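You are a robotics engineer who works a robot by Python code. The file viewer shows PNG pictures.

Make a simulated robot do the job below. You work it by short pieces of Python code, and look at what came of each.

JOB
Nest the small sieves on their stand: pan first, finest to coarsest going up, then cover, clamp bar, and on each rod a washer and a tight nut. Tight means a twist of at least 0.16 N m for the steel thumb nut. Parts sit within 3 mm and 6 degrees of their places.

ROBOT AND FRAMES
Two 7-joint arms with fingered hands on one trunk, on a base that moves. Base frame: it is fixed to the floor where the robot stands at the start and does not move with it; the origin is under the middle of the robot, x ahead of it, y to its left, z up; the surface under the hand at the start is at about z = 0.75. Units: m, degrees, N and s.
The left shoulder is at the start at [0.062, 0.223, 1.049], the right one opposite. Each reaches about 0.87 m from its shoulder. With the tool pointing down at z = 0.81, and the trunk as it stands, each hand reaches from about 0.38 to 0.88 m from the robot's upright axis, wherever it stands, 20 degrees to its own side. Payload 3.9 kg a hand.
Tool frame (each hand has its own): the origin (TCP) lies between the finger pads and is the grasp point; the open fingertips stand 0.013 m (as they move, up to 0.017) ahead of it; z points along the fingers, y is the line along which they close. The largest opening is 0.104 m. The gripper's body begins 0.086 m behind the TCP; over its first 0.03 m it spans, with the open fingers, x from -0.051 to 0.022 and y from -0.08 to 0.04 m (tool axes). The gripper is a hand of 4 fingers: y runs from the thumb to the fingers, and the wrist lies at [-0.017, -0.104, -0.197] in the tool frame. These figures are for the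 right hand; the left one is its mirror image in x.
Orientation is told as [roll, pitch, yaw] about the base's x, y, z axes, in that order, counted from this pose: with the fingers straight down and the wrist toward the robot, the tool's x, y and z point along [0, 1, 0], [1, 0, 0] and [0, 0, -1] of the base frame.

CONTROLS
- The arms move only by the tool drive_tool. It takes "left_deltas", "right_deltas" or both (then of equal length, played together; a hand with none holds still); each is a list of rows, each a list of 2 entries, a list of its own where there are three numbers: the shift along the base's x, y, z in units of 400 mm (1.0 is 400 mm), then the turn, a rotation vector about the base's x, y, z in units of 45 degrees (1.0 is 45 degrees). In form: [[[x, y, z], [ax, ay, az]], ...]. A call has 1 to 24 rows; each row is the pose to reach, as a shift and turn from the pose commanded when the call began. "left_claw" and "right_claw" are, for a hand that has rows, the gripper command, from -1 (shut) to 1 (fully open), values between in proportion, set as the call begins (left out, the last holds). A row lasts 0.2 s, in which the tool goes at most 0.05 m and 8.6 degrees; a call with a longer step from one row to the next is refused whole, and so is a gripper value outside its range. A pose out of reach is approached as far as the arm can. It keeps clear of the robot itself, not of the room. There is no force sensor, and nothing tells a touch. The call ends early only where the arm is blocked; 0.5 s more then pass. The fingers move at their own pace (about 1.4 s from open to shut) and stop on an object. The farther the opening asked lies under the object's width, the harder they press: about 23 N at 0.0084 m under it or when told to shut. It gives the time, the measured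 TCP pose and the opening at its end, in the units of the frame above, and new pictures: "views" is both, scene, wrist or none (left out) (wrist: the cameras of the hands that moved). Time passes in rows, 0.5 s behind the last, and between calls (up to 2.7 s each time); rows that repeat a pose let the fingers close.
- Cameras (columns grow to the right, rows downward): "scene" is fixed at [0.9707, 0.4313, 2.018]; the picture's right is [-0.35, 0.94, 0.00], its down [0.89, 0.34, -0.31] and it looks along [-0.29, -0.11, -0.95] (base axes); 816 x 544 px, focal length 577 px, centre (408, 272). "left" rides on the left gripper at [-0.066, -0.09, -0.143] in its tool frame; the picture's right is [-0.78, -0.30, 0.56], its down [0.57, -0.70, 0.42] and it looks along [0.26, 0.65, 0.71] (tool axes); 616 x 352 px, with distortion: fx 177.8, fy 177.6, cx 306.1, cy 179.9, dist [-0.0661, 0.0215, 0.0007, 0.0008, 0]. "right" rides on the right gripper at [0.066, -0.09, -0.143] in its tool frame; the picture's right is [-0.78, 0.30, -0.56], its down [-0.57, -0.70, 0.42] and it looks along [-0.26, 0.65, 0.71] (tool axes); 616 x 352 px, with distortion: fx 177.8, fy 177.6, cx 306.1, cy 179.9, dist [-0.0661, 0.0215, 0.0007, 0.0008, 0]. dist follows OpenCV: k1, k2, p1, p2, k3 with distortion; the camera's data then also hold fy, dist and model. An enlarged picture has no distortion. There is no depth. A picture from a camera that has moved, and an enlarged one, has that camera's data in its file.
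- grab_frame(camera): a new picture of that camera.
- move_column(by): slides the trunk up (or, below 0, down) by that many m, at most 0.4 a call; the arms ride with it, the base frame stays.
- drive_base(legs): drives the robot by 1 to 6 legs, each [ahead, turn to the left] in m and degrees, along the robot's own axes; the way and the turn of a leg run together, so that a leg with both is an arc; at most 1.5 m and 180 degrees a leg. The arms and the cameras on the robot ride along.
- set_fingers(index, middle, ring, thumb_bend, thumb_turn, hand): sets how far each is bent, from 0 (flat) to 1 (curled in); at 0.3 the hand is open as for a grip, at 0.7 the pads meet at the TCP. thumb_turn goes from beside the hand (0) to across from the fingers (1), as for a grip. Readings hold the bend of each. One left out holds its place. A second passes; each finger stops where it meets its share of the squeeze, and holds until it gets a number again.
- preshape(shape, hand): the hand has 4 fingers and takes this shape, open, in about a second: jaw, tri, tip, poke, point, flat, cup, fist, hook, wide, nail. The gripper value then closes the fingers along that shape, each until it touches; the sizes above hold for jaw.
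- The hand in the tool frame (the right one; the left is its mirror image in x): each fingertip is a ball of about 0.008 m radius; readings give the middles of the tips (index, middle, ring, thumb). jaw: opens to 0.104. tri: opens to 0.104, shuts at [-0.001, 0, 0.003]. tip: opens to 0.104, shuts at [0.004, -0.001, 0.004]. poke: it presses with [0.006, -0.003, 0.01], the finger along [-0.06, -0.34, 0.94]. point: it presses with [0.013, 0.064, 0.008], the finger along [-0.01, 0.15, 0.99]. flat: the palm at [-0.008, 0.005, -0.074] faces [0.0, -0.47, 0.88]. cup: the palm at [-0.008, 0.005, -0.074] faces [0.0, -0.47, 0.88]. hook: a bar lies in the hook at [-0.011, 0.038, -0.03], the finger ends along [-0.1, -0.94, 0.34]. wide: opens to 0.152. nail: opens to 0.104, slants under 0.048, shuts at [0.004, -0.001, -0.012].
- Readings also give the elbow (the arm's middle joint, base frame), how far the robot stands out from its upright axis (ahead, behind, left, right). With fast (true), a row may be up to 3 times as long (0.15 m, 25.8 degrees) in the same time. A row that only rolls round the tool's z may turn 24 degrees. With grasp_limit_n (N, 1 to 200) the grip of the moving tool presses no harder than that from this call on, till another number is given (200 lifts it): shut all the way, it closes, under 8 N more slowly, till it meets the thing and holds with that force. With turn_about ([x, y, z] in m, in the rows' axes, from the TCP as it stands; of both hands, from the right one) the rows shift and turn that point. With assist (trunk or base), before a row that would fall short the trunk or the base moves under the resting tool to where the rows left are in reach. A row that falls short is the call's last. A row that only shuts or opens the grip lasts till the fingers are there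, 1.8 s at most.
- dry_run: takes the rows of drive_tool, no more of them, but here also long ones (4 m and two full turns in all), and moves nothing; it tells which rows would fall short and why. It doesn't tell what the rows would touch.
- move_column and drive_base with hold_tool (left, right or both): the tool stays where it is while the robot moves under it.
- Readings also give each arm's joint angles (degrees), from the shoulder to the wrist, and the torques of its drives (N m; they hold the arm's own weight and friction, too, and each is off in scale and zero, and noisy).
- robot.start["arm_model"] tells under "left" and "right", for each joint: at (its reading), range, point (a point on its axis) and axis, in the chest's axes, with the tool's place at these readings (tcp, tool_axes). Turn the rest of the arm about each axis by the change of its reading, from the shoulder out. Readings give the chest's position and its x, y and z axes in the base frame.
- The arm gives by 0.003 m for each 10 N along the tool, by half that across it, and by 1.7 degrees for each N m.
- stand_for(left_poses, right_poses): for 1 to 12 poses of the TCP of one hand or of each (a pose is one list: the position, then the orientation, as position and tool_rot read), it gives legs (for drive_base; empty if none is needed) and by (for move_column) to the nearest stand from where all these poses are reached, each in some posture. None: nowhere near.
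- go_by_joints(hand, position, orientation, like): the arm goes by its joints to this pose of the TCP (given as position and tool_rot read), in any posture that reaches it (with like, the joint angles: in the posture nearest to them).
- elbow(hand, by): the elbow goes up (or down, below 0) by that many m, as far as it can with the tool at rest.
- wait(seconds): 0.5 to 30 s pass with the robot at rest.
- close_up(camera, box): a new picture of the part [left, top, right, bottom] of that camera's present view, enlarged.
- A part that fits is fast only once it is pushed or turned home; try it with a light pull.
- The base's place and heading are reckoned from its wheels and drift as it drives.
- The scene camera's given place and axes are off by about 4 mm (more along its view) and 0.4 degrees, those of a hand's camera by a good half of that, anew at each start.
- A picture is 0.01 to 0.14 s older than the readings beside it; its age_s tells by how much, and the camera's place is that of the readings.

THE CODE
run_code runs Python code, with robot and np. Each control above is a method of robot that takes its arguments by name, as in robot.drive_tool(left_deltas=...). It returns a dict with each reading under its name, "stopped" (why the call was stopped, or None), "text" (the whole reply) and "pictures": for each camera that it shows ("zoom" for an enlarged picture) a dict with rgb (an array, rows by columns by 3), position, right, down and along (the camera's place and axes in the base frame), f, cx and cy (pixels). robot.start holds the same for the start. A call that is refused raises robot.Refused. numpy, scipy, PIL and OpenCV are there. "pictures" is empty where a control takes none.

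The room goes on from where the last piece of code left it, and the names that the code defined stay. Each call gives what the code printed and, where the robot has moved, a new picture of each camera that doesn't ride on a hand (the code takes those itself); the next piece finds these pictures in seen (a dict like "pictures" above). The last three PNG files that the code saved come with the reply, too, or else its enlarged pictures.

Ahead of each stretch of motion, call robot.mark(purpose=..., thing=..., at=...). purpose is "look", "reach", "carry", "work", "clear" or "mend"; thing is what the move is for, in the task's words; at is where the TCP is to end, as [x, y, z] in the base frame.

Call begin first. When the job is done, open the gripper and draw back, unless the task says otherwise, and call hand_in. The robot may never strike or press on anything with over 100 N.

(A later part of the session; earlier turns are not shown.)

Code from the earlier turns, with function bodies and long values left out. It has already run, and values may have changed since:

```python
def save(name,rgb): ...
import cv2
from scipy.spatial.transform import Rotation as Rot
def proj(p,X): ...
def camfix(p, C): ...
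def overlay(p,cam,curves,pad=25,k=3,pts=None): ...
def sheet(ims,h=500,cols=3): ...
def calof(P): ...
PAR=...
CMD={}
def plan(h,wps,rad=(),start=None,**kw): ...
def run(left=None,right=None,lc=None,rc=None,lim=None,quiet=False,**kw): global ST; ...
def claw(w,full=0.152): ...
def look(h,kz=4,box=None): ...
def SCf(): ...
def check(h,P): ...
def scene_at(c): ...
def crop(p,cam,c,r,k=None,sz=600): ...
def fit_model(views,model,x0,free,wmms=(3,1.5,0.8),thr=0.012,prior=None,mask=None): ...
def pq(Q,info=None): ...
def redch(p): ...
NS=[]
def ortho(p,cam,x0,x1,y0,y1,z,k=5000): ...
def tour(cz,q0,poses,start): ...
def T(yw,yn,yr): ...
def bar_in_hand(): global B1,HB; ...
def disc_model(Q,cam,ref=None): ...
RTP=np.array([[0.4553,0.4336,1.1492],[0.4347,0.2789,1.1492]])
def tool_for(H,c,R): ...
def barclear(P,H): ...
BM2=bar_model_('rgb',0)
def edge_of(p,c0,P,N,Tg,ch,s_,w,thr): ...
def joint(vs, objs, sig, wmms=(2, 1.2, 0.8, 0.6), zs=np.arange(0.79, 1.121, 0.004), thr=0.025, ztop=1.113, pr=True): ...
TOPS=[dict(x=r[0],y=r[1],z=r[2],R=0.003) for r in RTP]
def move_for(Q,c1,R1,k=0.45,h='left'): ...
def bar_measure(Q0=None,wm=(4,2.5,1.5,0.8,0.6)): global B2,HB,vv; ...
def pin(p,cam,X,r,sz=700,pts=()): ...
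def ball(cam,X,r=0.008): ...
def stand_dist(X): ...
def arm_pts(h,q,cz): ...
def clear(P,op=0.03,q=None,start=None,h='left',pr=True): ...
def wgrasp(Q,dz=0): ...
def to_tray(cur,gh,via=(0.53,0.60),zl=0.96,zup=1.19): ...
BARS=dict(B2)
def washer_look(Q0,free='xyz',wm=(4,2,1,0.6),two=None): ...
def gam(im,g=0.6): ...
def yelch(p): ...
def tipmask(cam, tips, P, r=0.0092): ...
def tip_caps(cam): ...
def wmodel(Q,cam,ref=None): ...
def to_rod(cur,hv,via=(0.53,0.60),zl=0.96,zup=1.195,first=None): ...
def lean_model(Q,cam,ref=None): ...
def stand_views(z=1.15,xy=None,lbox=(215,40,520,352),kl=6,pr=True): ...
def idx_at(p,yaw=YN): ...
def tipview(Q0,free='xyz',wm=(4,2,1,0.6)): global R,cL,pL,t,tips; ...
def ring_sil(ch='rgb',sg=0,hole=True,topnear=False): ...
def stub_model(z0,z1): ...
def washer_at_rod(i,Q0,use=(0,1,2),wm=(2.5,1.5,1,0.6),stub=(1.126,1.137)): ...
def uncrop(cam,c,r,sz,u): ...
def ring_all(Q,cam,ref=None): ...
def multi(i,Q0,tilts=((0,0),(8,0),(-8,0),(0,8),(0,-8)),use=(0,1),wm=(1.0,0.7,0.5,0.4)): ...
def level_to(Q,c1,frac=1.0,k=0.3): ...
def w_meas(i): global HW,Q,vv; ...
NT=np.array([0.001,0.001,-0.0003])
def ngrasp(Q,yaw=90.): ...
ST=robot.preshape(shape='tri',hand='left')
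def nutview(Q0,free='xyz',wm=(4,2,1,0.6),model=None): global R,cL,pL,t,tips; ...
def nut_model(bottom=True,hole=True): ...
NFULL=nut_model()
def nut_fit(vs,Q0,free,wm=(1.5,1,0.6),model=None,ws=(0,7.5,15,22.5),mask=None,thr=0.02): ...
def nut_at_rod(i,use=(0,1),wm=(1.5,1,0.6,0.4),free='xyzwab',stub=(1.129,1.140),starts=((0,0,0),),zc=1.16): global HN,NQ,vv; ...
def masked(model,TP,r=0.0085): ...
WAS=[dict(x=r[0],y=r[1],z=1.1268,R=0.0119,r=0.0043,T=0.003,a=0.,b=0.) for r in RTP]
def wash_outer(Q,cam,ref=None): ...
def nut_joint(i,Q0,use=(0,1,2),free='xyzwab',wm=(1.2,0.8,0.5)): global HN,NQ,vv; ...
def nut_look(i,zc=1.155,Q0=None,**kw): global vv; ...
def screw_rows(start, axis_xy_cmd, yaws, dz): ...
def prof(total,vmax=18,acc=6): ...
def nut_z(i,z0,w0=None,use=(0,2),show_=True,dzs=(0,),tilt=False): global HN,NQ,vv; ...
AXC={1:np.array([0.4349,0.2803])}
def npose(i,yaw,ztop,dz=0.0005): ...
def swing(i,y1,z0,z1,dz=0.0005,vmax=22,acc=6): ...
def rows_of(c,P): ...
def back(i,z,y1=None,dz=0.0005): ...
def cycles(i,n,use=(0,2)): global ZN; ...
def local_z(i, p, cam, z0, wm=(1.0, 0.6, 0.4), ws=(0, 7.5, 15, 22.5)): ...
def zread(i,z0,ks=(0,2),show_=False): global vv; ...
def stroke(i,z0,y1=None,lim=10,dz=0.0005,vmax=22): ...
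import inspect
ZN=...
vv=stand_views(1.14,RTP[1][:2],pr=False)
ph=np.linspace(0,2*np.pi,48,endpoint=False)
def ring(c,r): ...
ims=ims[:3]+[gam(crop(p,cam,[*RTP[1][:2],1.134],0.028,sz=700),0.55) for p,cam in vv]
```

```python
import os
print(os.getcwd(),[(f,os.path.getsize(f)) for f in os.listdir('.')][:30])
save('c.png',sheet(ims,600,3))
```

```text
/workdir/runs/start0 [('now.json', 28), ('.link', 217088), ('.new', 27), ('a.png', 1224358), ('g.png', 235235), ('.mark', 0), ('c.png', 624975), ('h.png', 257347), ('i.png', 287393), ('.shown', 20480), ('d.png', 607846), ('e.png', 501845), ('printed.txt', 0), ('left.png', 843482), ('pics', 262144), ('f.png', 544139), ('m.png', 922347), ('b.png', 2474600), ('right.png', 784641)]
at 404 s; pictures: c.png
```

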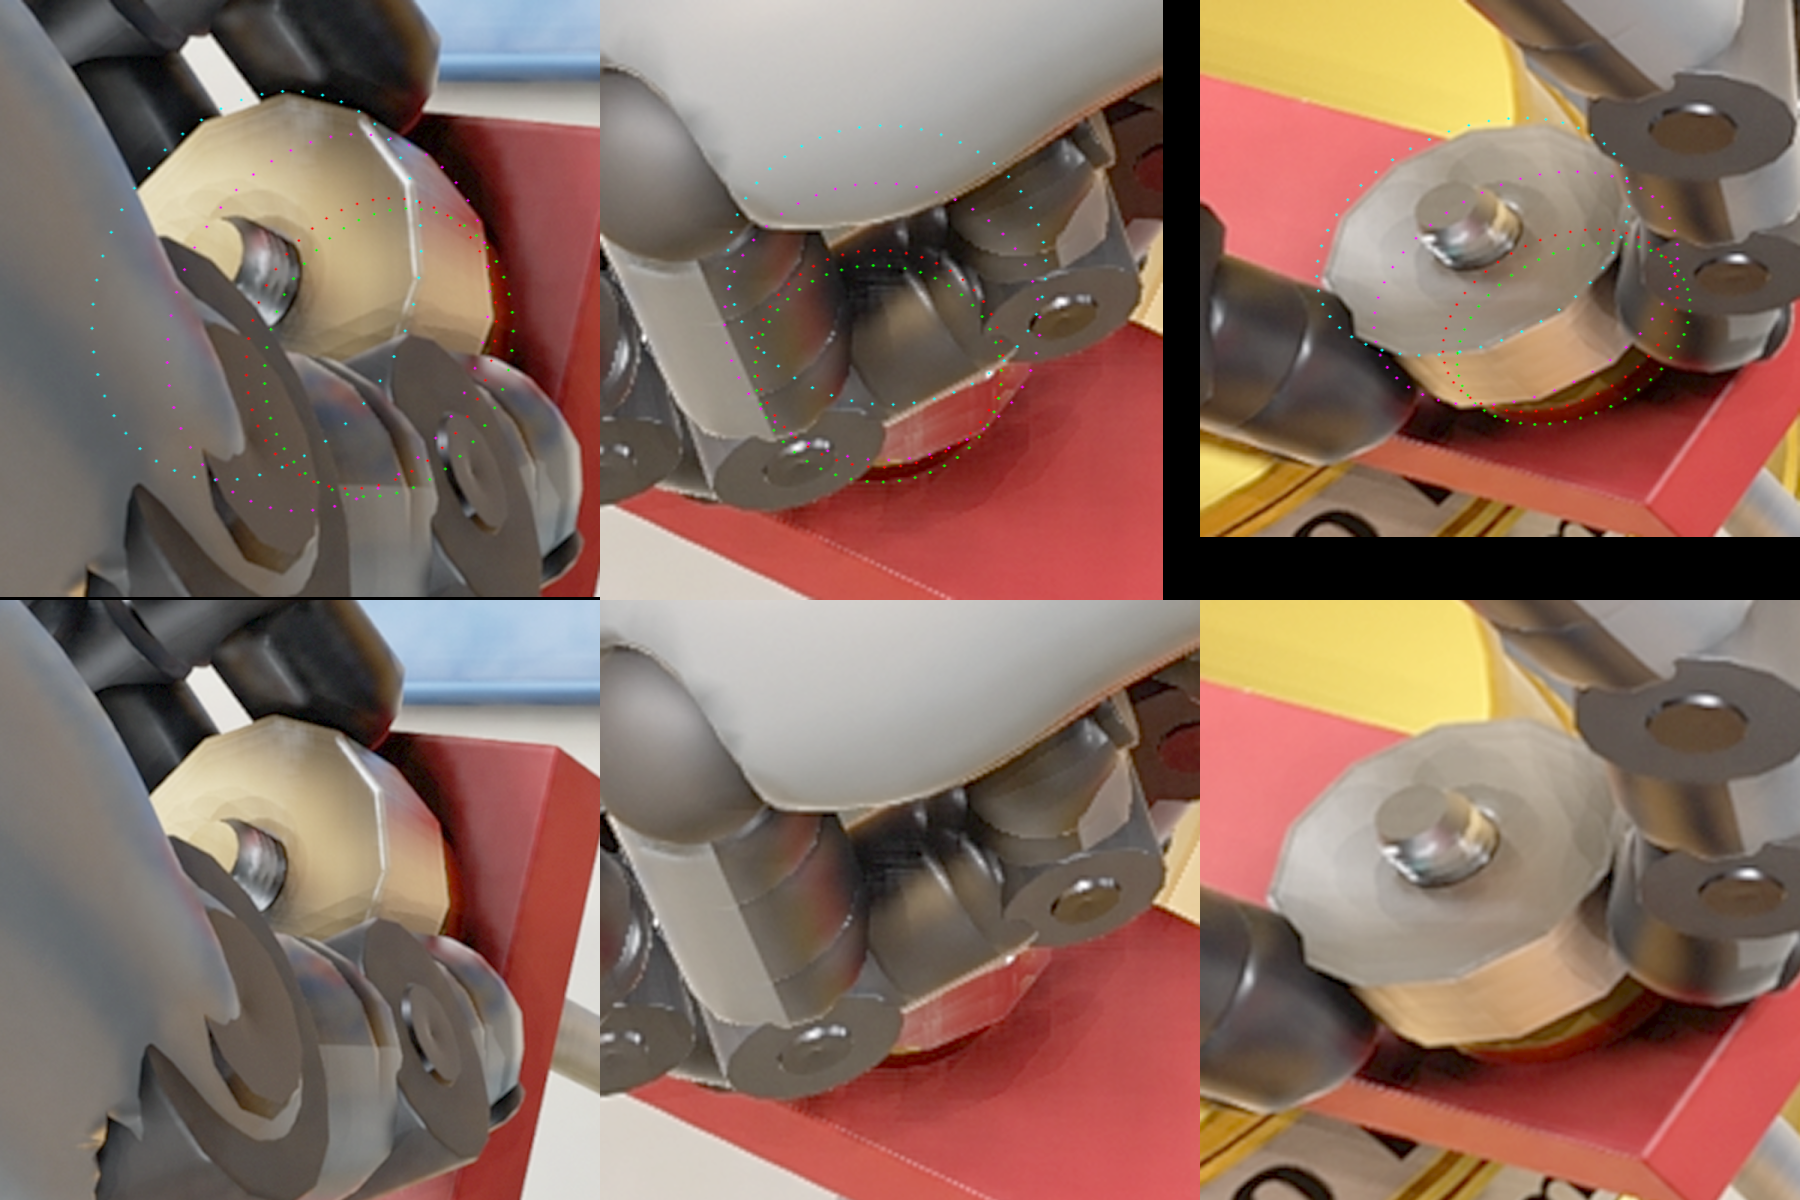

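```python
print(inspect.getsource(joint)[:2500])
pL,cL=look('left',6,[215,40,520,352]);redch(pL);pR,cR=look('right',6,[0,60,260,300]);redch(pR);ps,cs=scene_at([*SCf(),1.14]);redch(ps)
vs=[(yelch(pL),cL),(yelch(ps),cs),(yelch(pR),cR)]
Qs,vs=joint(vs,[(BM2,BARS,'xyzabw',(0,1,2),1),(disc_model,TOPS[0],'',(0,2),0.5),(disc_model,TOPS[1],'',(0,2),0.5)],[(0.002,0.003),None,(0.0015,0.002)],wmms=(3.5,2.5,1.5,0.8),pr=True)
pq({k:Qs[0][k] for k in 'xyzabw'});pq({k:BARS[k] for k in 'xyzabw'})
ims=[overlay(p,cam,[np.vstack([m[0] for m in BM2(BARS,cam)])],pad=30,k=None) for p,cam in vs]
ps2,cs2=scene_at([0.5842,0.8753,0.76])
ims.append(gam(crop(ps2,cs2,[0.5842,0.8753,0.76],0.03),0.6))
save('d.png',sheet(ims,700,2))
```

```text
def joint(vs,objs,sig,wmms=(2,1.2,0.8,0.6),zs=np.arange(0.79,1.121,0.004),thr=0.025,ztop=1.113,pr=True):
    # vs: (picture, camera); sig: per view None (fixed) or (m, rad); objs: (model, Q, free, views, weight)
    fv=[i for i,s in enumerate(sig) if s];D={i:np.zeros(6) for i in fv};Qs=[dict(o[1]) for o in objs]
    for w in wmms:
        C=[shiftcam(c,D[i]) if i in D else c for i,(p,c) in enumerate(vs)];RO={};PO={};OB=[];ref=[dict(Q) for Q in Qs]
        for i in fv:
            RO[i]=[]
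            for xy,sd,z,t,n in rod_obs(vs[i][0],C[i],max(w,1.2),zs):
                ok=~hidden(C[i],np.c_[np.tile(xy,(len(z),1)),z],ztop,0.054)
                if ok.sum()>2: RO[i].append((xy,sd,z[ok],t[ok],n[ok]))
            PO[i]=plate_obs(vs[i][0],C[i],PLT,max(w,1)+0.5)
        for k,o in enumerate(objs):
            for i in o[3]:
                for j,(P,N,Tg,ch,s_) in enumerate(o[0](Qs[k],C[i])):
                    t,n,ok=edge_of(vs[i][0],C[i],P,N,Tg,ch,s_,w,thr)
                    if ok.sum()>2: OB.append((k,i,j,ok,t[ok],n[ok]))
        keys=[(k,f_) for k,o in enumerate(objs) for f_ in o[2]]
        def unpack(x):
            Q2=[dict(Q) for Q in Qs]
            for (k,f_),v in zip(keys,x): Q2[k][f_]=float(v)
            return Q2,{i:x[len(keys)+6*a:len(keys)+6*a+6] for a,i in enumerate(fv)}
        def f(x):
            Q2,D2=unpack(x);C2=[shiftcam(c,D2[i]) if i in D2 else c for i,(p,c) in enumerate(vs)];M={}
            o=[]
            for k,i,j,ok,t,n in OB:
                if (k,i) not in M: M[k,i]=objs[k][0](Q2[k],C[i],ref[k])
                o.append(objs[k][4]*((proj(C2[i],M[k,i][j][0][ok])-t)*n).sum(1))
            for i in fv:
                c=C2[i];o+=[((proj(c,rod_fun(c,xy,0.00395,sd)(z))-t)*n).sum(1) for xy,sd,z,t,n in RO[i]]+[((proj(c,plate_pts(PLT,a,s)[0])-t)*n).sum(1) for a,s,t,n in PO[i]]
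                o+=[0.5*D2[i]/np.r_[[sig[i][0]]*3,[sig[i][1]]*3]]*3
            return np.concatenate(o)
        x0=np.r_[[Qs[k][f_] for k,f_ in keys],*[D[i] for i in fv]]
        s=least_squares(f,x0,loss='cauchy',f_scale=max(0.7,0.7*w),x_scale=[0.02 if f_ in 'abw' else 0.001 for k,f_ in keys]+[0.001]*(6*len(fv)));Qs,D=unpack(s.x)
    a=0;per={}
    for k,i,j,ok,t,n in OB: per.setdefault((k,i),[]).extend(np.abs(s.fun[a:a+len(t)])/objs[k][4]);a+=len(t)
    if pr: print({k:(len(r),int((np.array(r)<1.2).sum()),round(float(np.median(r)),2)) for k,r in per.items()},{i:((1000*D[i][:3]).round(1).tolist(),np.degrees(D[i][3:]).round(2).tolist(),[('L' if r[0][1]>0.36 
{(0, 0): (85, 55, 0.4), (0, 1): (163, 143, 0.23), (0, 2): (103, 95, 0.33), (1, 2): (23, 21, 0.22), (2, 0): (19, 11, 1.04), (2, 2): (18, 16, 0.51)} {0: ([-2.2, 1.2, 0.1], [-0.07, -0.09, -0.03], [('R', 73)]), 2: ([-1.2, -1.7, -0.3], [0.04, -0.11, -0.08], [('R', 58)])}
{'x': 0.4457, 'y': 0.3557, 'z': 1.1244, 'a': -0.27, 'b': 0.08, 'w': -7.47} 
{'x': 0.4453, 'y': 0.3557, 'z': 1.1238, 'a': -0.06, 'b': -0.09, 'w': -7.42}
at 404 s; pictures: d.png
```

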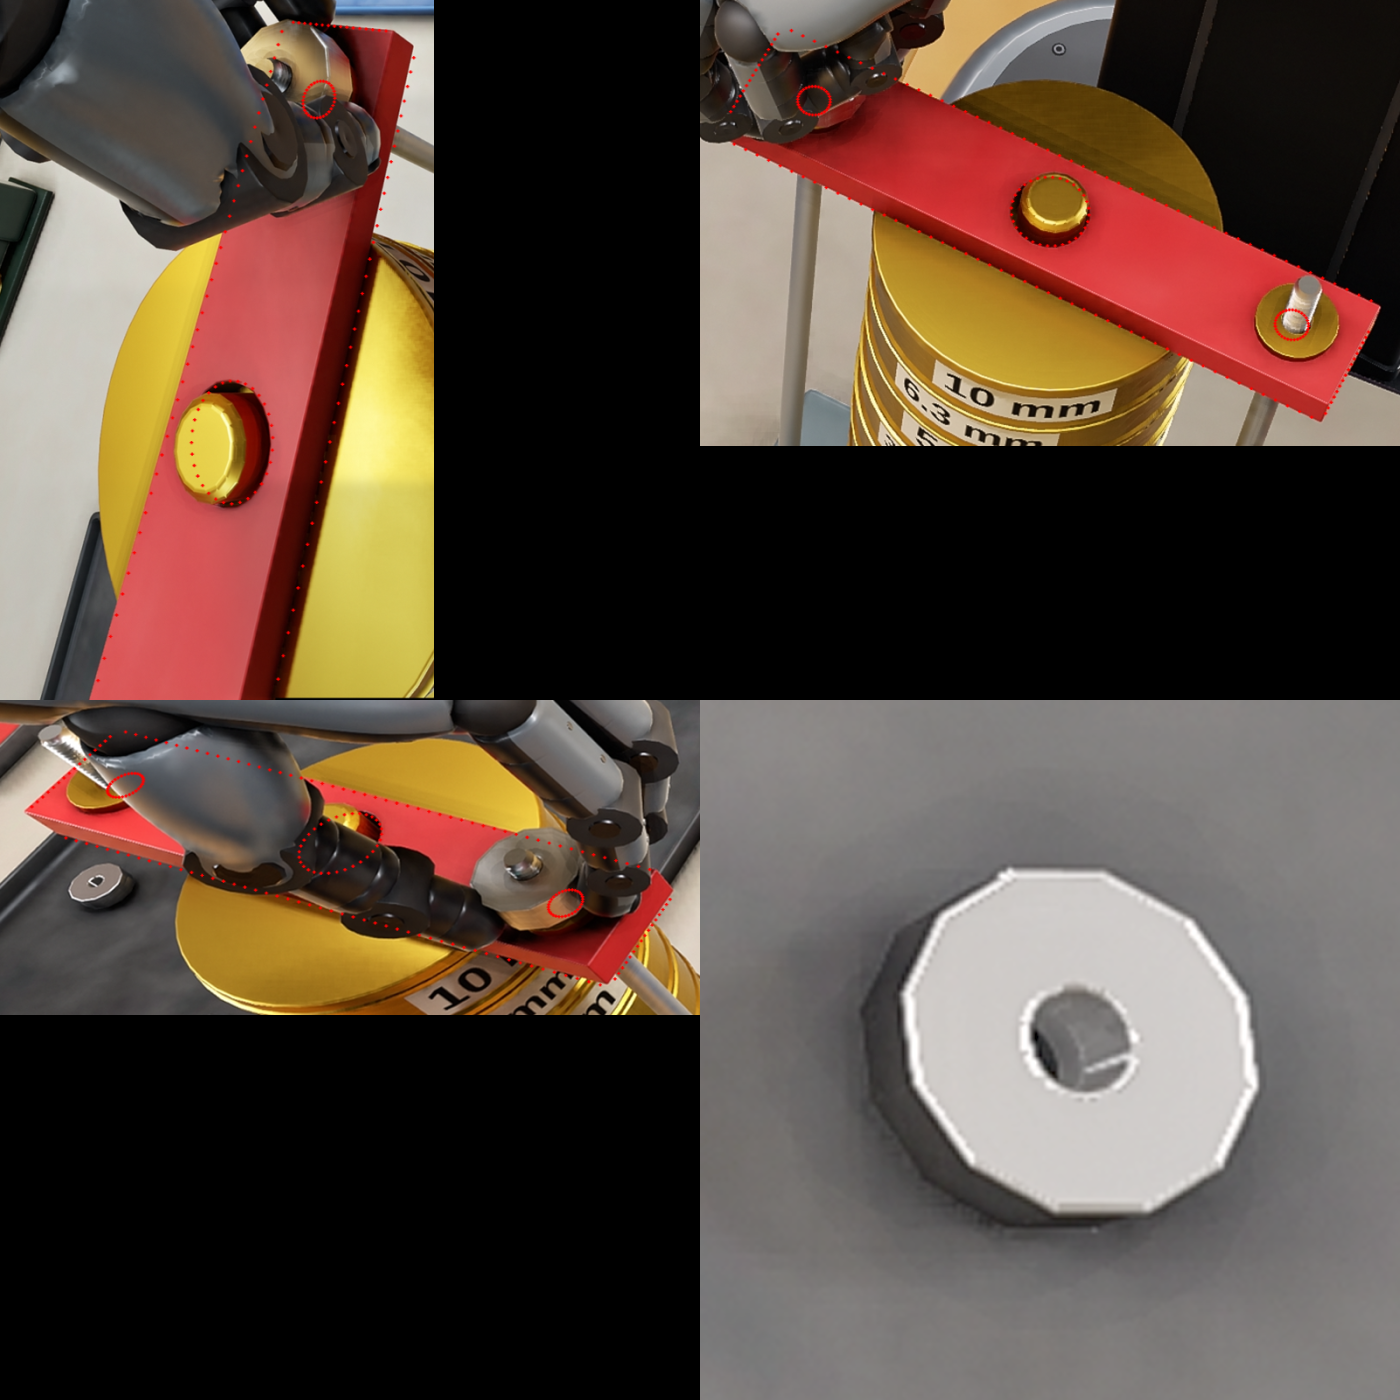

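```python
N1=dict(NS[1]);Q,info=fit_model([(ps2,cs2)],NFULL,N1,'xyw',wmms=(2,1,0.6),thr=0.02);pq(Q);print(info)
c0=np.array([Q['x'],Q['y'],Q['z']])
im0=gam(crop(ps2,cs2,c0,0.008,sz=700),0.6)
def ov(p,cam,c,r,curves,sz=700,g=0.6):
    im=gam(crop(p,cam,c,r,sz=sz),g).copy();d=(np.array(c)-cam['position'])@cam['along'];u=proj(cam,c)[0];rr=r*cam['f']/d
    cols=[(255,0,0),(0,255,0),(0,255,255),(255,0,255),(255,255,0),(0,0,255)]
    for j,cv in enumerate(curves):
        for q in (proj(cam,cv)-u)*sz/2/rr+sz/2: cv2.circle(im,(int(q[0]*16),int(q[1]*16)),24,cols[j%6],-1,cv2.LINE_AA,4)
    return im
im1=ov(ps2,cs2,c0,0.008,[ring(c0-[0,0,d],0.0044) for d in (0,0.010,0.014,0.017,0.020)])
u=proj(camfix(robot.grab_frame(camera='right')['pictures']['right'],calof(PAR)) if False else cR,c0)[0]
im2=gam(crop(pR,cR,c0-[0,0,0.006],0.035,sz=700),0.5)
im3=ov(pR,cR,c0-[0,0,0.006],0.035,[ring(c0,0.0151),ring(c0-[0,0,0.01],0.0151),ring(c0-[0,0,0.017],0.009)],g=0.5)
save('e.png',sheet([im0,im1,im2,im3],700,2))
```

```text
{'x': 0.5842, 'y': 0.8754, 'z': 0.766, 'R': 0.0148, 'r': 0.0044, 'T': 0.01, 'a': 0.0, 'b': 0.0, 'Rv': 0.0151, 'w': -9.51} 
{0: (122, 115, 0.35)}
at 404 s; pictures: e.png
```

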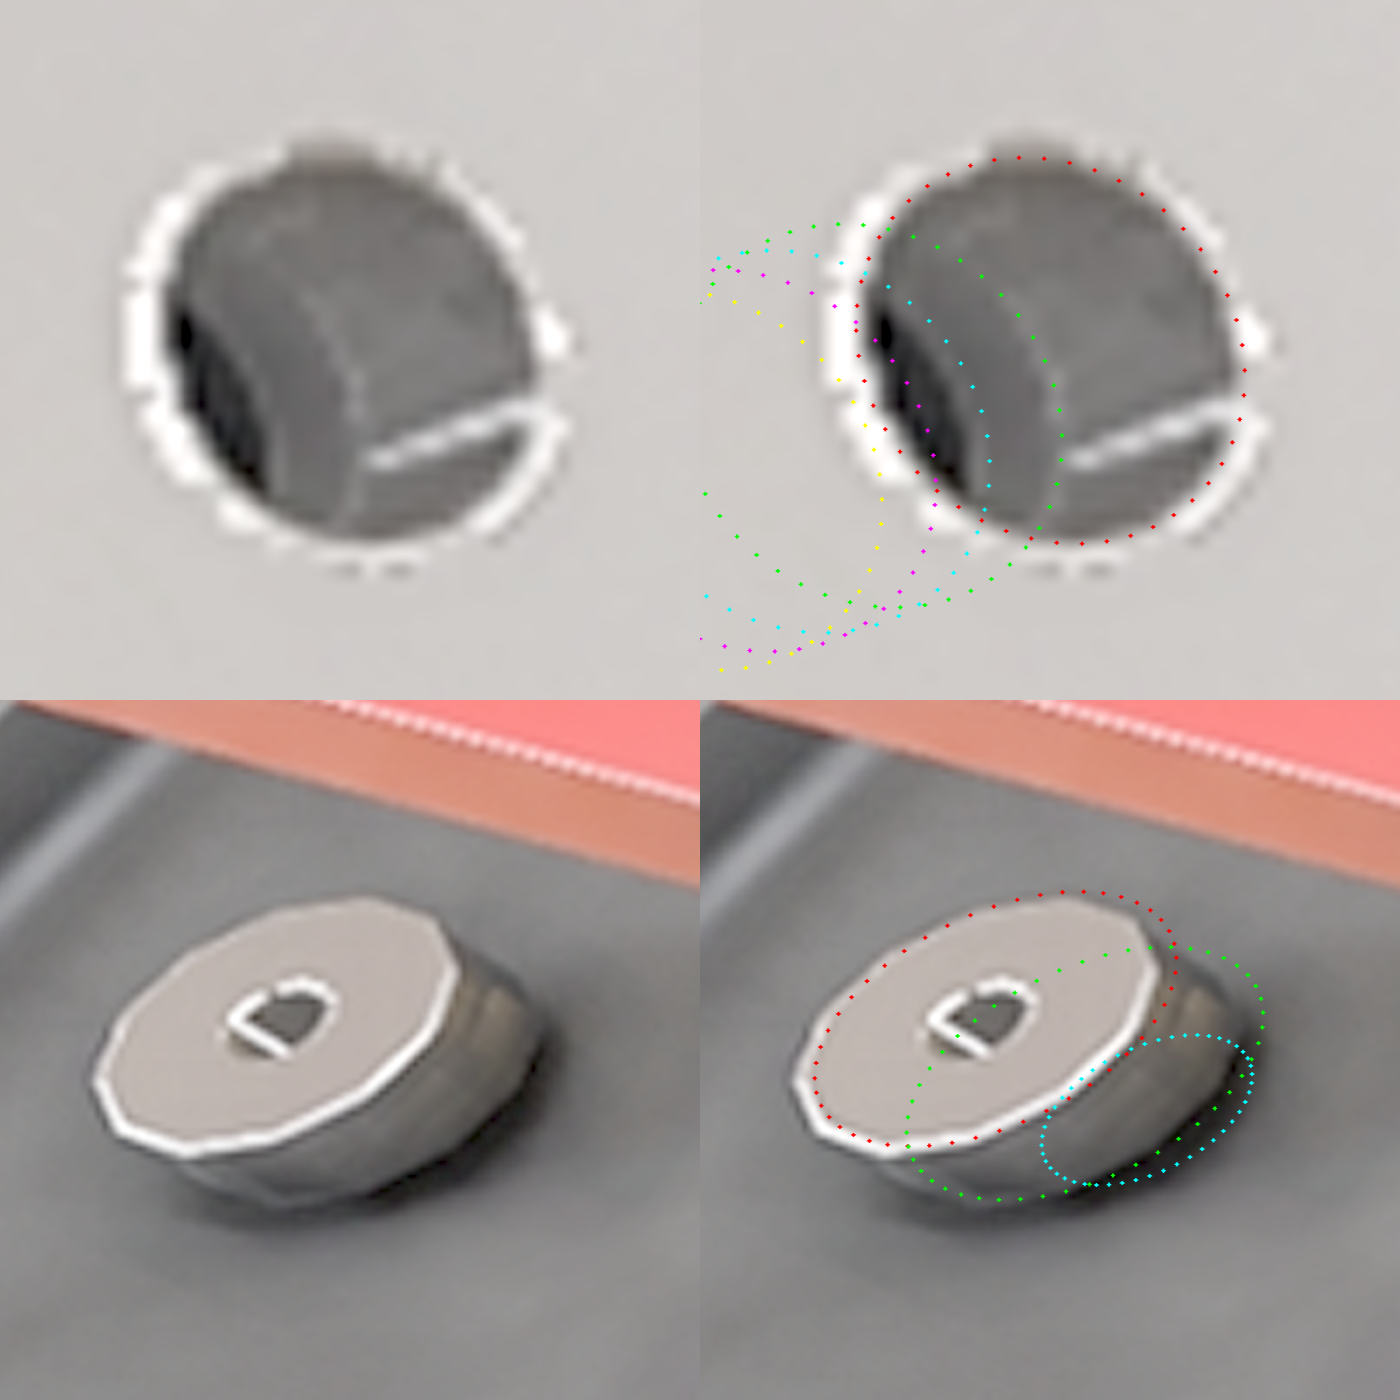

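```python
ZN=1.1432
back(1,ZN,y1=5);print('free, after swinging back',ST['left_joint torques'][4:],ST['left_tool_rot'],ST['left_opening'])
_=stroke(1,ZN,y1=-55,lim=20,vmax=10);print(ST['left_fingertips'])
z,c=zread(1,ZN)
```

```text
free, after swinging back [-0.11, 0.17, -0.04] [0.0, -0.1, 4.7] 0.0414
stroke t 408.3 err [ 3.9  1.7 -3.3] [ 0.2 -0.3 -0.1] open 0.016 tq [1.56, -2.58, 0.13]
[[-0.0077, 0.0179, 0.0055], [0.0109, 0.0109, 0.0024], [0.0294, -0.0047, -0.0635], [0.0043, -0.018, 0.0029]]
t 408.3 nut top 1.1428 gap 6.3 [(1.1427, np.float64(10.0), (150, 122, 0.38)), (1.143, np.float64(8.9), (145, 117, 0.48))] in tool [-4.   0.7  0.7]
at 408 s; pictures: scene, a.png
```

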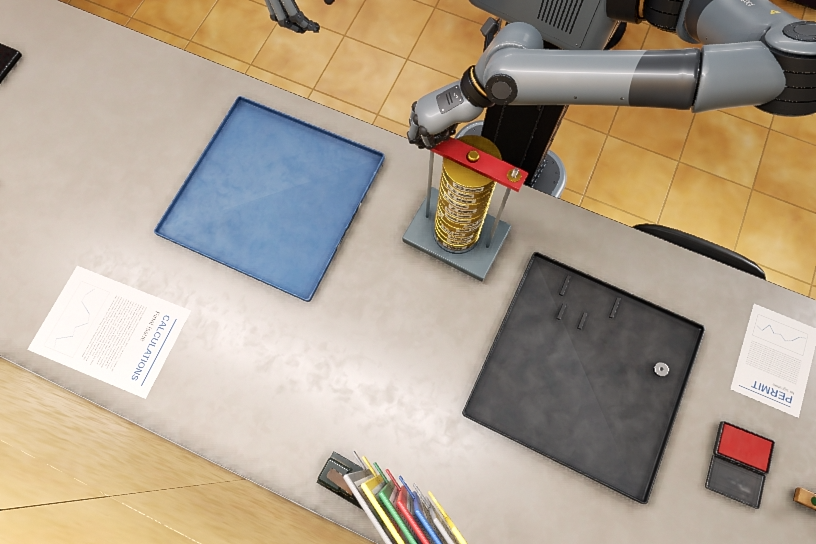

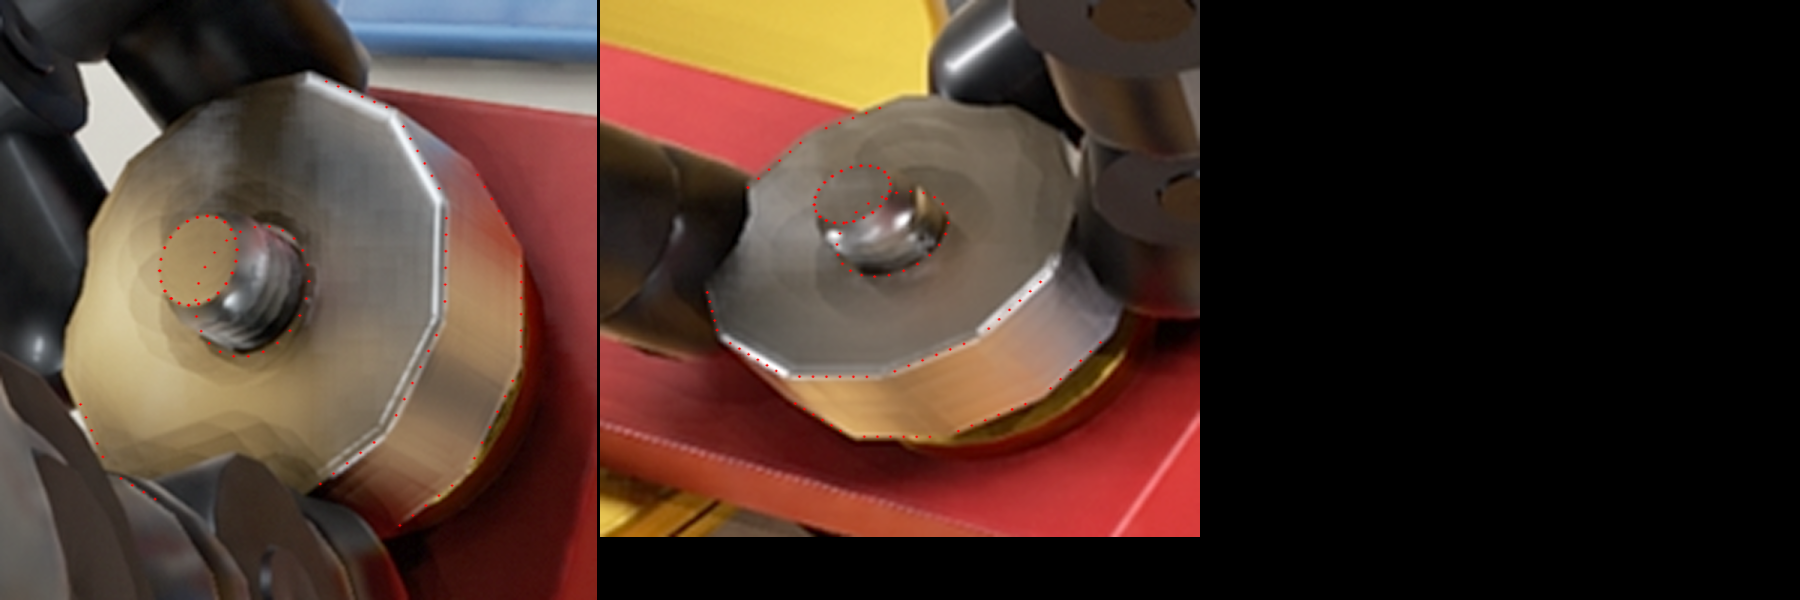

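```python
tqA=np.array(ST['left_joint torques']);qA=np.array(ST['left_joint angles'])
robot.mark(purpose='clear',thing='thumb nut',at=list(map(float,CMD['left'][:3])))
run(left=[CMD['left'].copy()],lc=claw(0.046,0.104),lim=12)
tqB=np.array(ST['left_joint torques']);print(tqA,tqB,tqA-tqB)
z,c=zread(1,ZN)
```

```text
left at [  0.435   0.278   1.143   0.      0.    -55.3  ] err mm [ 0.7 -1.3 -2.5] deg [ 0.   0.  -0.3] open 0.0473 q [115.3, 65.0, -97.6, 121.1, -87.8, 43.1, -140.6] elb [0.3717, 0.6998, 1.4417]
t 409.9 chest [0.0246, 0.384, 1.2722] stopped None
[12.83  1.03 11.4  -1.72  1.56 -2.58  0.13] [11.49  2.59  8.33 -3.31  0.49 -0.47 -0.08] [ 1.34 -1.56  3.07  1.59  1.07 -2.11  0.21]
t 409.9 nut top 1.1432 gap 6.7 [(1.1433, np.float64(9.8), (164, 124, 0.53)), (1.1431, np.float64(9.8), (195, 169, 0.38))] in tool [ 1.5 -0.3  1.3]
at 410 s; pictures: scene, a.png
```

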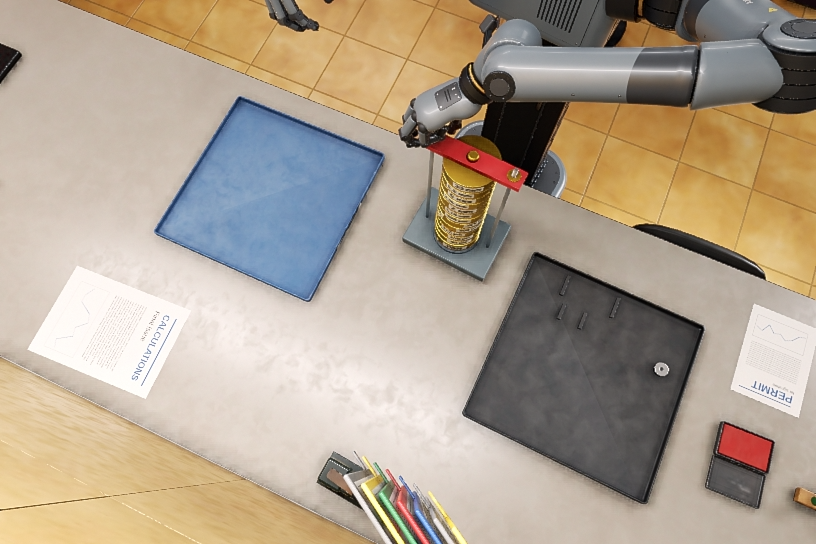

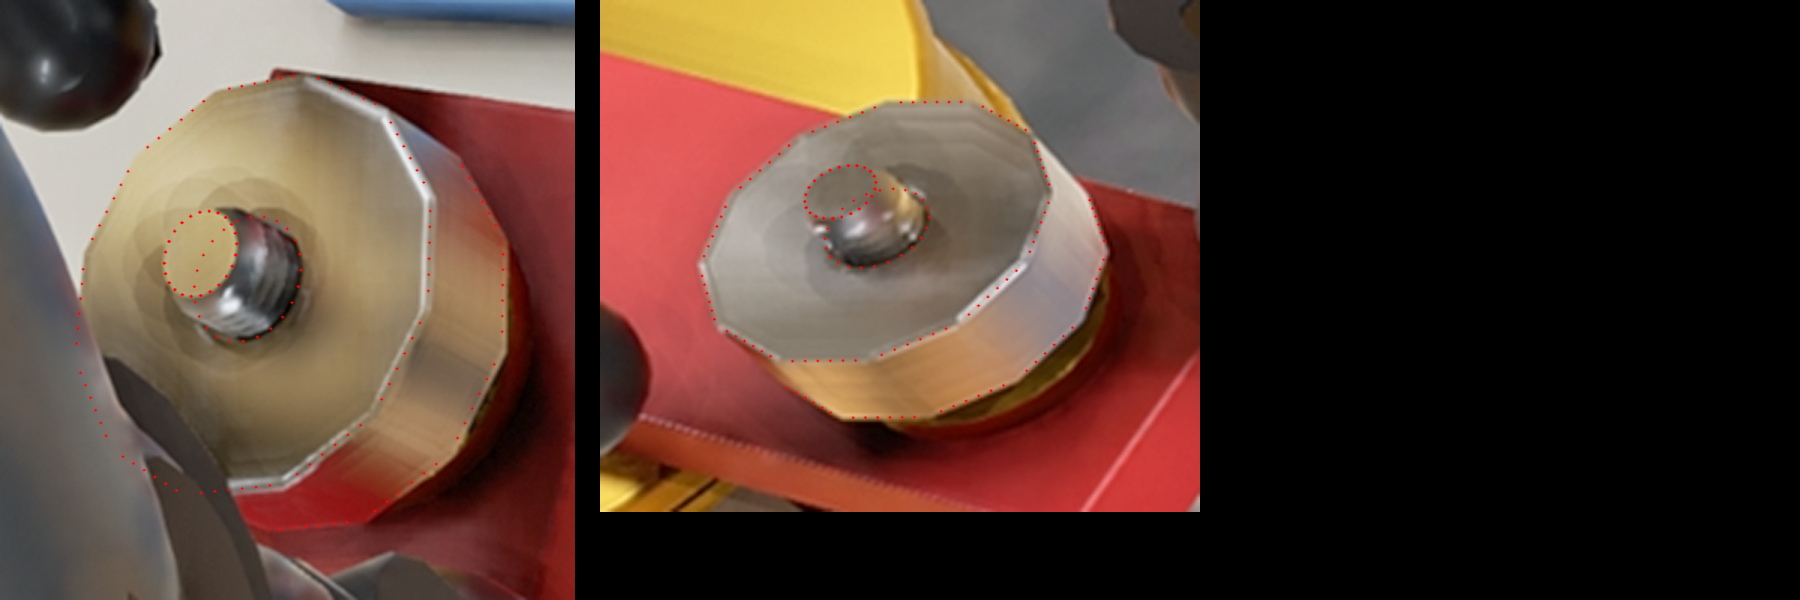

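```python
AM=robot.start['arm_model']['left'];print(AM.keys() if isinstance(AM,dict) else AM)
def jac(q,ref):
    m=robot.start['arm_model']['left'];J=m['joints'] if 'joints' in m else None
    pts=[np.array(j['point'],float) for j in J];ax=[np.array(j['axis'],float) for j in J];at=[j['at'] for j in J];tcp=np.array(m['tcp'],float)
    for i in range(7):
        Rr=Rot.from_rotvec(ax[i]/np.linalg.norm(ax[i])*np.radians(q[i]-at[i])).as_matrix()
        for k in range(i+1,7): pts[k]=pts[i]+Rr@(pts[k]-pts[i]);ax[k]=Rr@ax[k]
        tcp=pts[i]+Rr@(tcp-pts[i])
    C=np.array(ST['chest axes']).T;o=np.array(ST['chest position'])
    pts=[o+C@p for p in pts];ax=[C@a for a in ax];tcp=o+C@tcp
    ref=tcp+ref
    return np.array([np.r_[np.cross(a,ref-p),a] for a,p in zip(ax,pts)]),tcp
try:
    Jt,tcp=jac(qA,np.array([0,0,-0.005]));print(tcp,Jt.round(3))
    sg=np.array([0.8,0.8,0.6,0.5,0.15,0.15,0.06])
    W=np.linalg.lstsq(Jt/sg[:,None],(tqA-tqB)/sg,rcond=None)[0];Cv=np.linalg.inv((Jt/sg[:,None]).T@(Jt/sg[:,None]));print(W.round(2),np.sqrt(np.diag(Cv)).round(2))
    Jr=Jt[:,[0,1,2,5]];W=np.linalg.lstsq(Jr/sg[:,None],(tqA-tqB)/sg,rcond=None)[0];Cv=np.linalg.inv((Jr/sg[:,None]).T@(Jr/sg[:,None]));print(W.round(2),np.sqrt(np.diag(Cv)).round(2),(tqA-tqB-Jr@W).round(2))
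except Exception as e: print(e,AM)
```

```text
dict_keys(['at', 'range', 'point', 'axis', 'slides', 'tcp', 'tool_axes'])
'NoneType' object is not iterable {'at': [-22.76, 73.57, 57.87, 122.26, -93.41, 91.49, -166.27], 'range': [[-66.0, 170.0], [-23.0, 147.0], [-147.0, 147.0], [2.0, 144.0], [-164.0, 164.0], [-115.0, 115.0], [-172.0, 172.0]], 'point': [[0.0699, 0.1534, 0.0001], [0.0619, 0.2225, 0.0016], [0.0433, 0.3046, -0.0193], [0.0227, 0.5056, -0.0515], [0.1123, 0.5086, 0.0174], [0.2767, 0.3937, 0.1489], [0.3098, 0.3937, 0.105]], 'axis': [[0.0, -0.9553, -0.2956], [0.9222, 0.1144, -0.3695], [0.2142, -0.9464, 0.2416], [0.6096, -0.0638, -0.7902], [-0.7598, 0.2374, -0.6053], [0.1895, 0.9714, 0.1431], [-0.602, -0.0002, 0.7985]], 'slides': [False, False, False, False, False, False, False], 'tcp': [0.3812, 0.377, -0.0476], 'tool_axes': [[0.0, 1.0, 0.0002], [1.0, 0.0, 0.0002], [0.0002, 0.0002, -1.0]]}
at 410 s; pictures: none, as the robot has not moved
```

```python
def jac(q,ref):
    m=robot.start['arm_model']['left']
    pts=[np.array(p,float) for p in m['point']];ax=[np.array(a,float)/np.linalg.norm(a) for a in m['axis']];at=m['at'];tcp=np.array(m['tcp'],float)
    for i in range(7):
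        Rr=Rot.from_rotvec(ax[i]*np.radians(q[i]-at[i])).as_matrix()
        for k in range(i+1,7): pts[k]=pts[i]+Rr@(pts[k]-pts[i]);ax[k]=Rr@ax[k]
        tcp=pts[i]+Rr@(tcp-pts[i])
    C=np.array(ST['chest axes']).T;o=np.array(ST['chest position'])
    pts=[o+C@p for p in pts];ax=[C@a for a in ax];tcp=o+C@tcp
    ref=tcp+ref
    return np.array([np.r_[np.cross(a,ref-p),a] for a,p in zip(ax,pts)]),tcp
def twist(q,d,ref):
    Jt,tcp=jac(q,np.array(ref));sg=np.array([0.8,0.8,0.6,0.5,0.15,0.15,0.06])
    for cols in ([0,1,2,3,4,5],[0,1,2,5]):
        Jr=Jt[:,cols]/sg[:,None];W=np.linalg.lstsq(Jr,d/sg,rcond=None)[0];print(W.round(2),'+-',np.sqrt(np.diag(np.linalg.inv(Jr.T@Jr))).round(2),'res',(d-Jt[:,cols]@W).round(2))
    return Jt
Jt=twist(qA,tqA-tqB,[-0.003,-0.001,-0.004]);print(Jt.round(3))
twist(qA,np.array([11.43, 4.46, 8.28, -3.99, 0.01, -0.38, -0.46])-np.array([11.68, 3.89, 8.83, -4.27, 0.29, -0.56, -0.16]),[0,0,-0.004]);
```

```text
[-5.06 -3.87  2.49 -0.86 -0.09 -0.4 ] +- [1.64 3.35 1.53 0.64 0.44 0.28] res [-0.03  0.    0.02  0.   -0.    0.    0.  ]
[-4.39 -8.08  2.16 -0.25] +- [0.68 1.08 1.51 0.07] res [-0.16  0.88 -0.16  0.29 -0.02 -0.05  0.  ]
[[ 0.052 -0.115  0.336 -0.173 -0.94  -0.296]
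 [ 0.289  0.17   0.193 -0.469 -0.186  0.864]
 [-0.066 -0.253  0.356 -0.707 -0.507 -0.493]
 [-0.458  0.065 -0.184  0.392  0.298 -0.87 ]
 [-0.188 -0.034  0.025 -0.139  0.954  0.264]
 [ 0.032  0.202 -0.09   0.921  0.026  0.388]
 [-0.022 -0.035  0.012 -0.35   0.492  0.797]]
[ 0.34  3.74 -0.36 -0.5  -0.05 -0.4 ] +- [1.64 3.35 1.53 0.64 0.44 0.28] res [ 0.04 -0.   -0.02 -0.    0.   -0.   -0.  ]
[ 0.71  1.26 -0.56 -0.3 ] +- [0.68 1.08 1.51 0.07] res [-0.04  0.51 -0.13  0.16 -0.01 -0.03  0.  ]
at 410 s; pictures: none, as the robot has not moved
```

```python
NS[1].update(x=Q['x'],y=Q['y']);gn=ngrasp(NS[1]);gh=gn+[0,0,0.042,0,0,0];print(gn,NT)
c0=CMD['left'].copy()
P=plan('left',[c0+[0,0,0.042,0,0,0],[0.50,0.62,1.18,0,0,90],np.r_[gn[:2],0.94,0,0,90],gh],rad=(0.015,0.08,0.06))
print(np.round(P,3));hd,fd,Qs=clear(P,0.046);check('left',P)
AXC[0]=RTP[0][:2]+[0.0005,0.0017]
# way back with the nut and the turning range at the left rod
hv=npose(0,90,1.169)
P2=plan('left',[np.r_[gn[:2],0.94,0,0,90],[0.50,0.62,1.19,0,0,90],hv+[0,0,0.015,0,0,0],hv],rad=(0.06,0.08,0.008),start=gn)
hd,fd,Q2=clear(P2,0.03,q=Qs[-1],start=gn)
for y1 in (-30,-45,-58,-70):
    S=np.array([npose(0,y,1.145) for y in np.linspace(90,y1,12)]);print(y1,end=' ');hd,fd,Q3=clear(S,0.03,q=Q2[-1],start=hv)
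    for y2 in (240,260,275):
        S2=np.array([npose(0,y,1.145) for y in np.linspace(y1,y2,20)]);print('   ',y2,end=' ');clear(S2,0.042,q=Q3[-1],start=S[-1])
```

```text
[ 0.5852  0.8744  0.7657  0.      0.     90.    ] [ 0.001   0.001  -0.0003]
[[  0.434   0.279   1.165   0.      0.    -55.   ]
 [  0.436   0.287   1.187   0.      0.    -51.741]
 [  0.439   0.305   1.187   0.      0.    -43.962]
 [  0.443   0.324   1.187   0.      0.    -36.101]
 [  0.446   0.342   1.186   0.      0.    -28.241]
 [  0.45    0.361   1.186   0.      0.    -20.38 ]
 [  0.454   0.379   1.185   0.      0.    -12.519]
 [  0.457   0.398   1.185   0.      0.     -4.659]
 [  0.461   0.416   1.184   0.      0.      3.202]
 [  0.464   0.435   1.184   0.      0.     11.063]
 [  0.468   0.453   1.184   0.      0.     18.923]
 [  0.471   0.471   1.183   0.      0.     26.784]
 [  0.475   0.49    1.183   0.      0.     34.645]
 [  0.478   0.508   1.182   0.      0.     42.505]
 [  0.482   0.527   1.182   0.      0.     50.366]
 [  0.486   0.545   1.182   0.      0.     58.227]
 [  0.489   0.564   1.181   0.      0.     66.087]
 [  0.493   0.582   1.181   0.      0.     73.948]
 [  0.497   0.604   1.178   0.      0.     81.809]
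 [  0.507   0.64    1.158   0.      0.     88.271]
 [  0.518   0.674   1.129   0.      0.     89.988]
 [  0.529   0.706   1.099   0.      0.     90.   ]
 [  0.54    0.738   1.068   0.      0.     90.   ]
 [  0.55    0.77    1.038   0.      0.     90.   ]
 [  0.561   0.803   1.008   0.      0.     90.   ]
 [  0.572   0.835   0.977   0.      0.     90.   ]
 [  0.581   0.861   0.941   0.      0.     90.   ]
 [  0.585   0.873   0.897   0.      0.     90.   ]
 [  0.585   0.874   0.854   0.      0.     90.   ]
 [  0.585   0.874   0.823   0.      0.     90.   ]
 [  0.585   0.874   0.808   0.      0.     90.   ]]
rows 31 hand [18, 34, 33, 33, 41, 50, 52, 46, 41, 34, 30, 29, 30, 34, 43, 55, 69, 82, 97, 117, 147, 155, 161, 171, 187, 209, 234, 255, 265, 272, 278] forearm 194 311 margin 9(j6) [  75.   70. -132.   65.  -96.   50.  -56.]
rows 18 hand [283, 278, 268, 262, 247, 222, 198, 181, 170, 162, 161, 152, 119, 85, 47, 23, 22, 19] forearm 204 204 margin 8(j6) [ 133.   53. -119.  107.  -62.  100.  -21.]
-30 rows 12 hand [10, 10, 10, 10, 10, 10, 11, 11, 12, 13, 12, 11] forearm 180 193 margin 7(j4) [ 133.   96. -121.  136.  -94.   50. -132.]
    240 rows 20 hand [16, 17, 20, 18, 15, 12, 10, 10, 10, 10, 10, 11, 15, 17, 19, 16, 11, 10, 9, 10] forearm 174 175 margin 7(j4) [ 128.   82. -136.  114.  -23.   59.   86.]
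    260 rows 20 hand [16, 17, 20, 17, 14, 11, 10, 10, 10, 10, 11, 14, 17, 18, 16, 11, 10, 9, 10, 10] forearm 174 177 margin 7(j4) [ 130.   89. -136.  120.  -31.   48.  107.]
    275 rows 20 hand [16, 17, 20, 17, 13, 11, 10, 10, 10, 10, 12, 16, 18, 18, 12, 10, 9, 10, 10, 10] forearm 174 180 margin 7(j4) [ 132.   94. -137.  124.  -42.   42.  127.]
-45 rows 12 hand [10, 10, 10, 10, 10, 11, 11, 12, 13, 12, 11, 10] forearm 180 191 margin 7(j4) [ 129.   99. -122.  134.  -83.   43. -158.]
    240 rows 20 hand [12, 13, 17, 20, 18, 14, 11, 10, 10, 10, 10, 11, 13, 17, 18, 18, 12, 10, 9, 10] forearm 174 175 margin 7(j4) [ 128.   82. -136.  114.  -23.   59.   86.]
    260 rows 20 hand [12, 13, 18, 20, 17, 13, 11, 10, 10, 10, 10, 12, 16, 18, 18, 11, 10, 9, 10, 10] forearm 174 177 margin 7(j4) [ 130.   89. -136.  120.  -31.   48.  107.]
    275 rows 20 hand [12, 13, 18, 19, 16, 12, 10, 10, 10, 10, 11, 14, 17, 19, 13, 10, 9, 10, 10, 10] forearm 174 180 margin 7(j4) [ 132.   94. -137.  124.  -42.   42.  127.]
-58 rows 12 hand [10, 10, 10, 10, 10, 11, 11, 13, 13, 11, 10, 10] forearm 180 188 margin -11(j7) [ 124.  100. -121.  131.  -71.   41. -183.]
    240 rows 20 hand [10, 11, 14, 18, 19, 17, 13, 11, 10, 10, 10, 10, 12, 16, 18, 19, 12, 10, 9, 10] forearm 174 175 margin -11(j7) [ 128.   82. -136.  114.  -23.   59.   86.]
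    260 rows 20 hand [10, 11, 14, 19, 18, 16, 12, 10, 10, 10, 10, 11, 15, 17, 19, 12, 10, 9, 10, 10] forearm 174 177 margin -11(j7) [ 130.   89. -137.  120.  -31.   48.  107.]
    275 rows 20 hand [10, 11, 14, 19, 18, 15, 11, 10, 10, 10, 10, 13, 17, 18, 14, 10, 9, 10, 10, 10] forearm 174 180 margin -11(j7) [ 132.   94. -137.  124.  -42.   42.  127.]
-70 rows 12 hand [10, 10, 10, 10, 11, 11, 12, 13, 11, 10, 10, 10] forearm 180 184 margin -32(j7) [ 115.  100. -114.  128.  -60.   42. -204.]
    240 rows 20 hand [10, 10, 11, 15, 20, 18, 15, 11, 10, 10, 10, 10, 11, 15, 17, 19, 13, 10, 9, 10] forearm 174 175 margin -31(j7) [ 125.   83. -132.  114.  -25.   60.   88.]
    260 rows 20 hand [10, 10, 11, 16, 20, 17, 13, 11, 10, 10, 10, 11, 14, 17, 19, 13, 10, 9, 10, 10] forearm 174 177 margin -31(j7) [ 130.   90. -136.  120.  -32.   49.  107.]
    275 rows 20 hand [10, 10, 12, 16, 20, 17, 12, 10, 10, 10, 10, 12, 16, 18, 16, 11, 9, 9, 10, 10] forearm 174 180 margin -31(j7) [ 132.   94. -137.  124.  -42.   42.  127.]
at 410 s; pictures: scene
```

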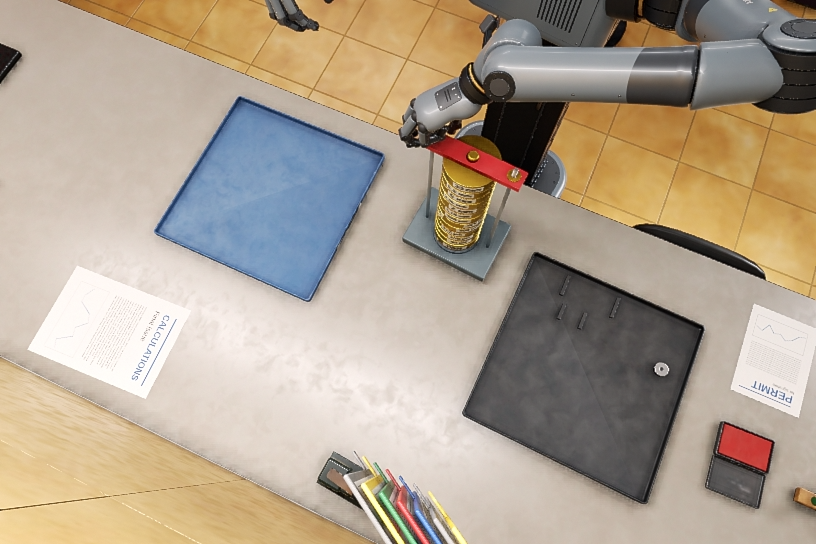

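```python
robot.mark(purpose='reach',thing='second thumb nut',at=list(map(float,gn[:3])))
run(left=P,lc=claw(0.046,0.104))
Q,H,im=nutview(dict(NS[1]),'xyzw',model=NFULL);save('a.png',im);print(NS[1])
```

```text
left at [ 0.5843  0.8713  0.806  -0.2    -0.2    89.6   ] err mm [-0.9 -3.1 -1.7] deg [-0.2 -0.2 -0.4] open 0.0471 q [69.5, 72.8, -120.5, 66.1, -103.1, 53.8, -55.8] elb [0.361, 0.7862, 1.2762]
t 417.2 chest [0.0245, 0.3841, 1.2727] stopped None
{'x': 0.5833, 'y': 0.8744, 'z': 0.7687, 'a': 0.0, 'b': 0.0} {0: (115, 105, 0.28)}
tcp [0.5841 0.8719 0.808 ] in tool [ 0.8  2.4 39.3] [-0.1  0.1] [[-0.0095, 0.0312, 0.0034], [0.0111, 0.0315, 0.0046], [0.0301, -0.0071, -0.0543], [0.0003, -0.0319, 0.0023]] 0.0471
{'x': 0.5842483231820041, 'y': 0.8753650056952, 'z': 0.766, 'R': 0.014821393592250156, 'r': 0.0044, 'T': 0.01, 'a': 0.0, 'b': 0.0, 'Rv': 0.0151, 'w': -0.16726600094297428}
at 417 s; pictures: scene, a.png
```

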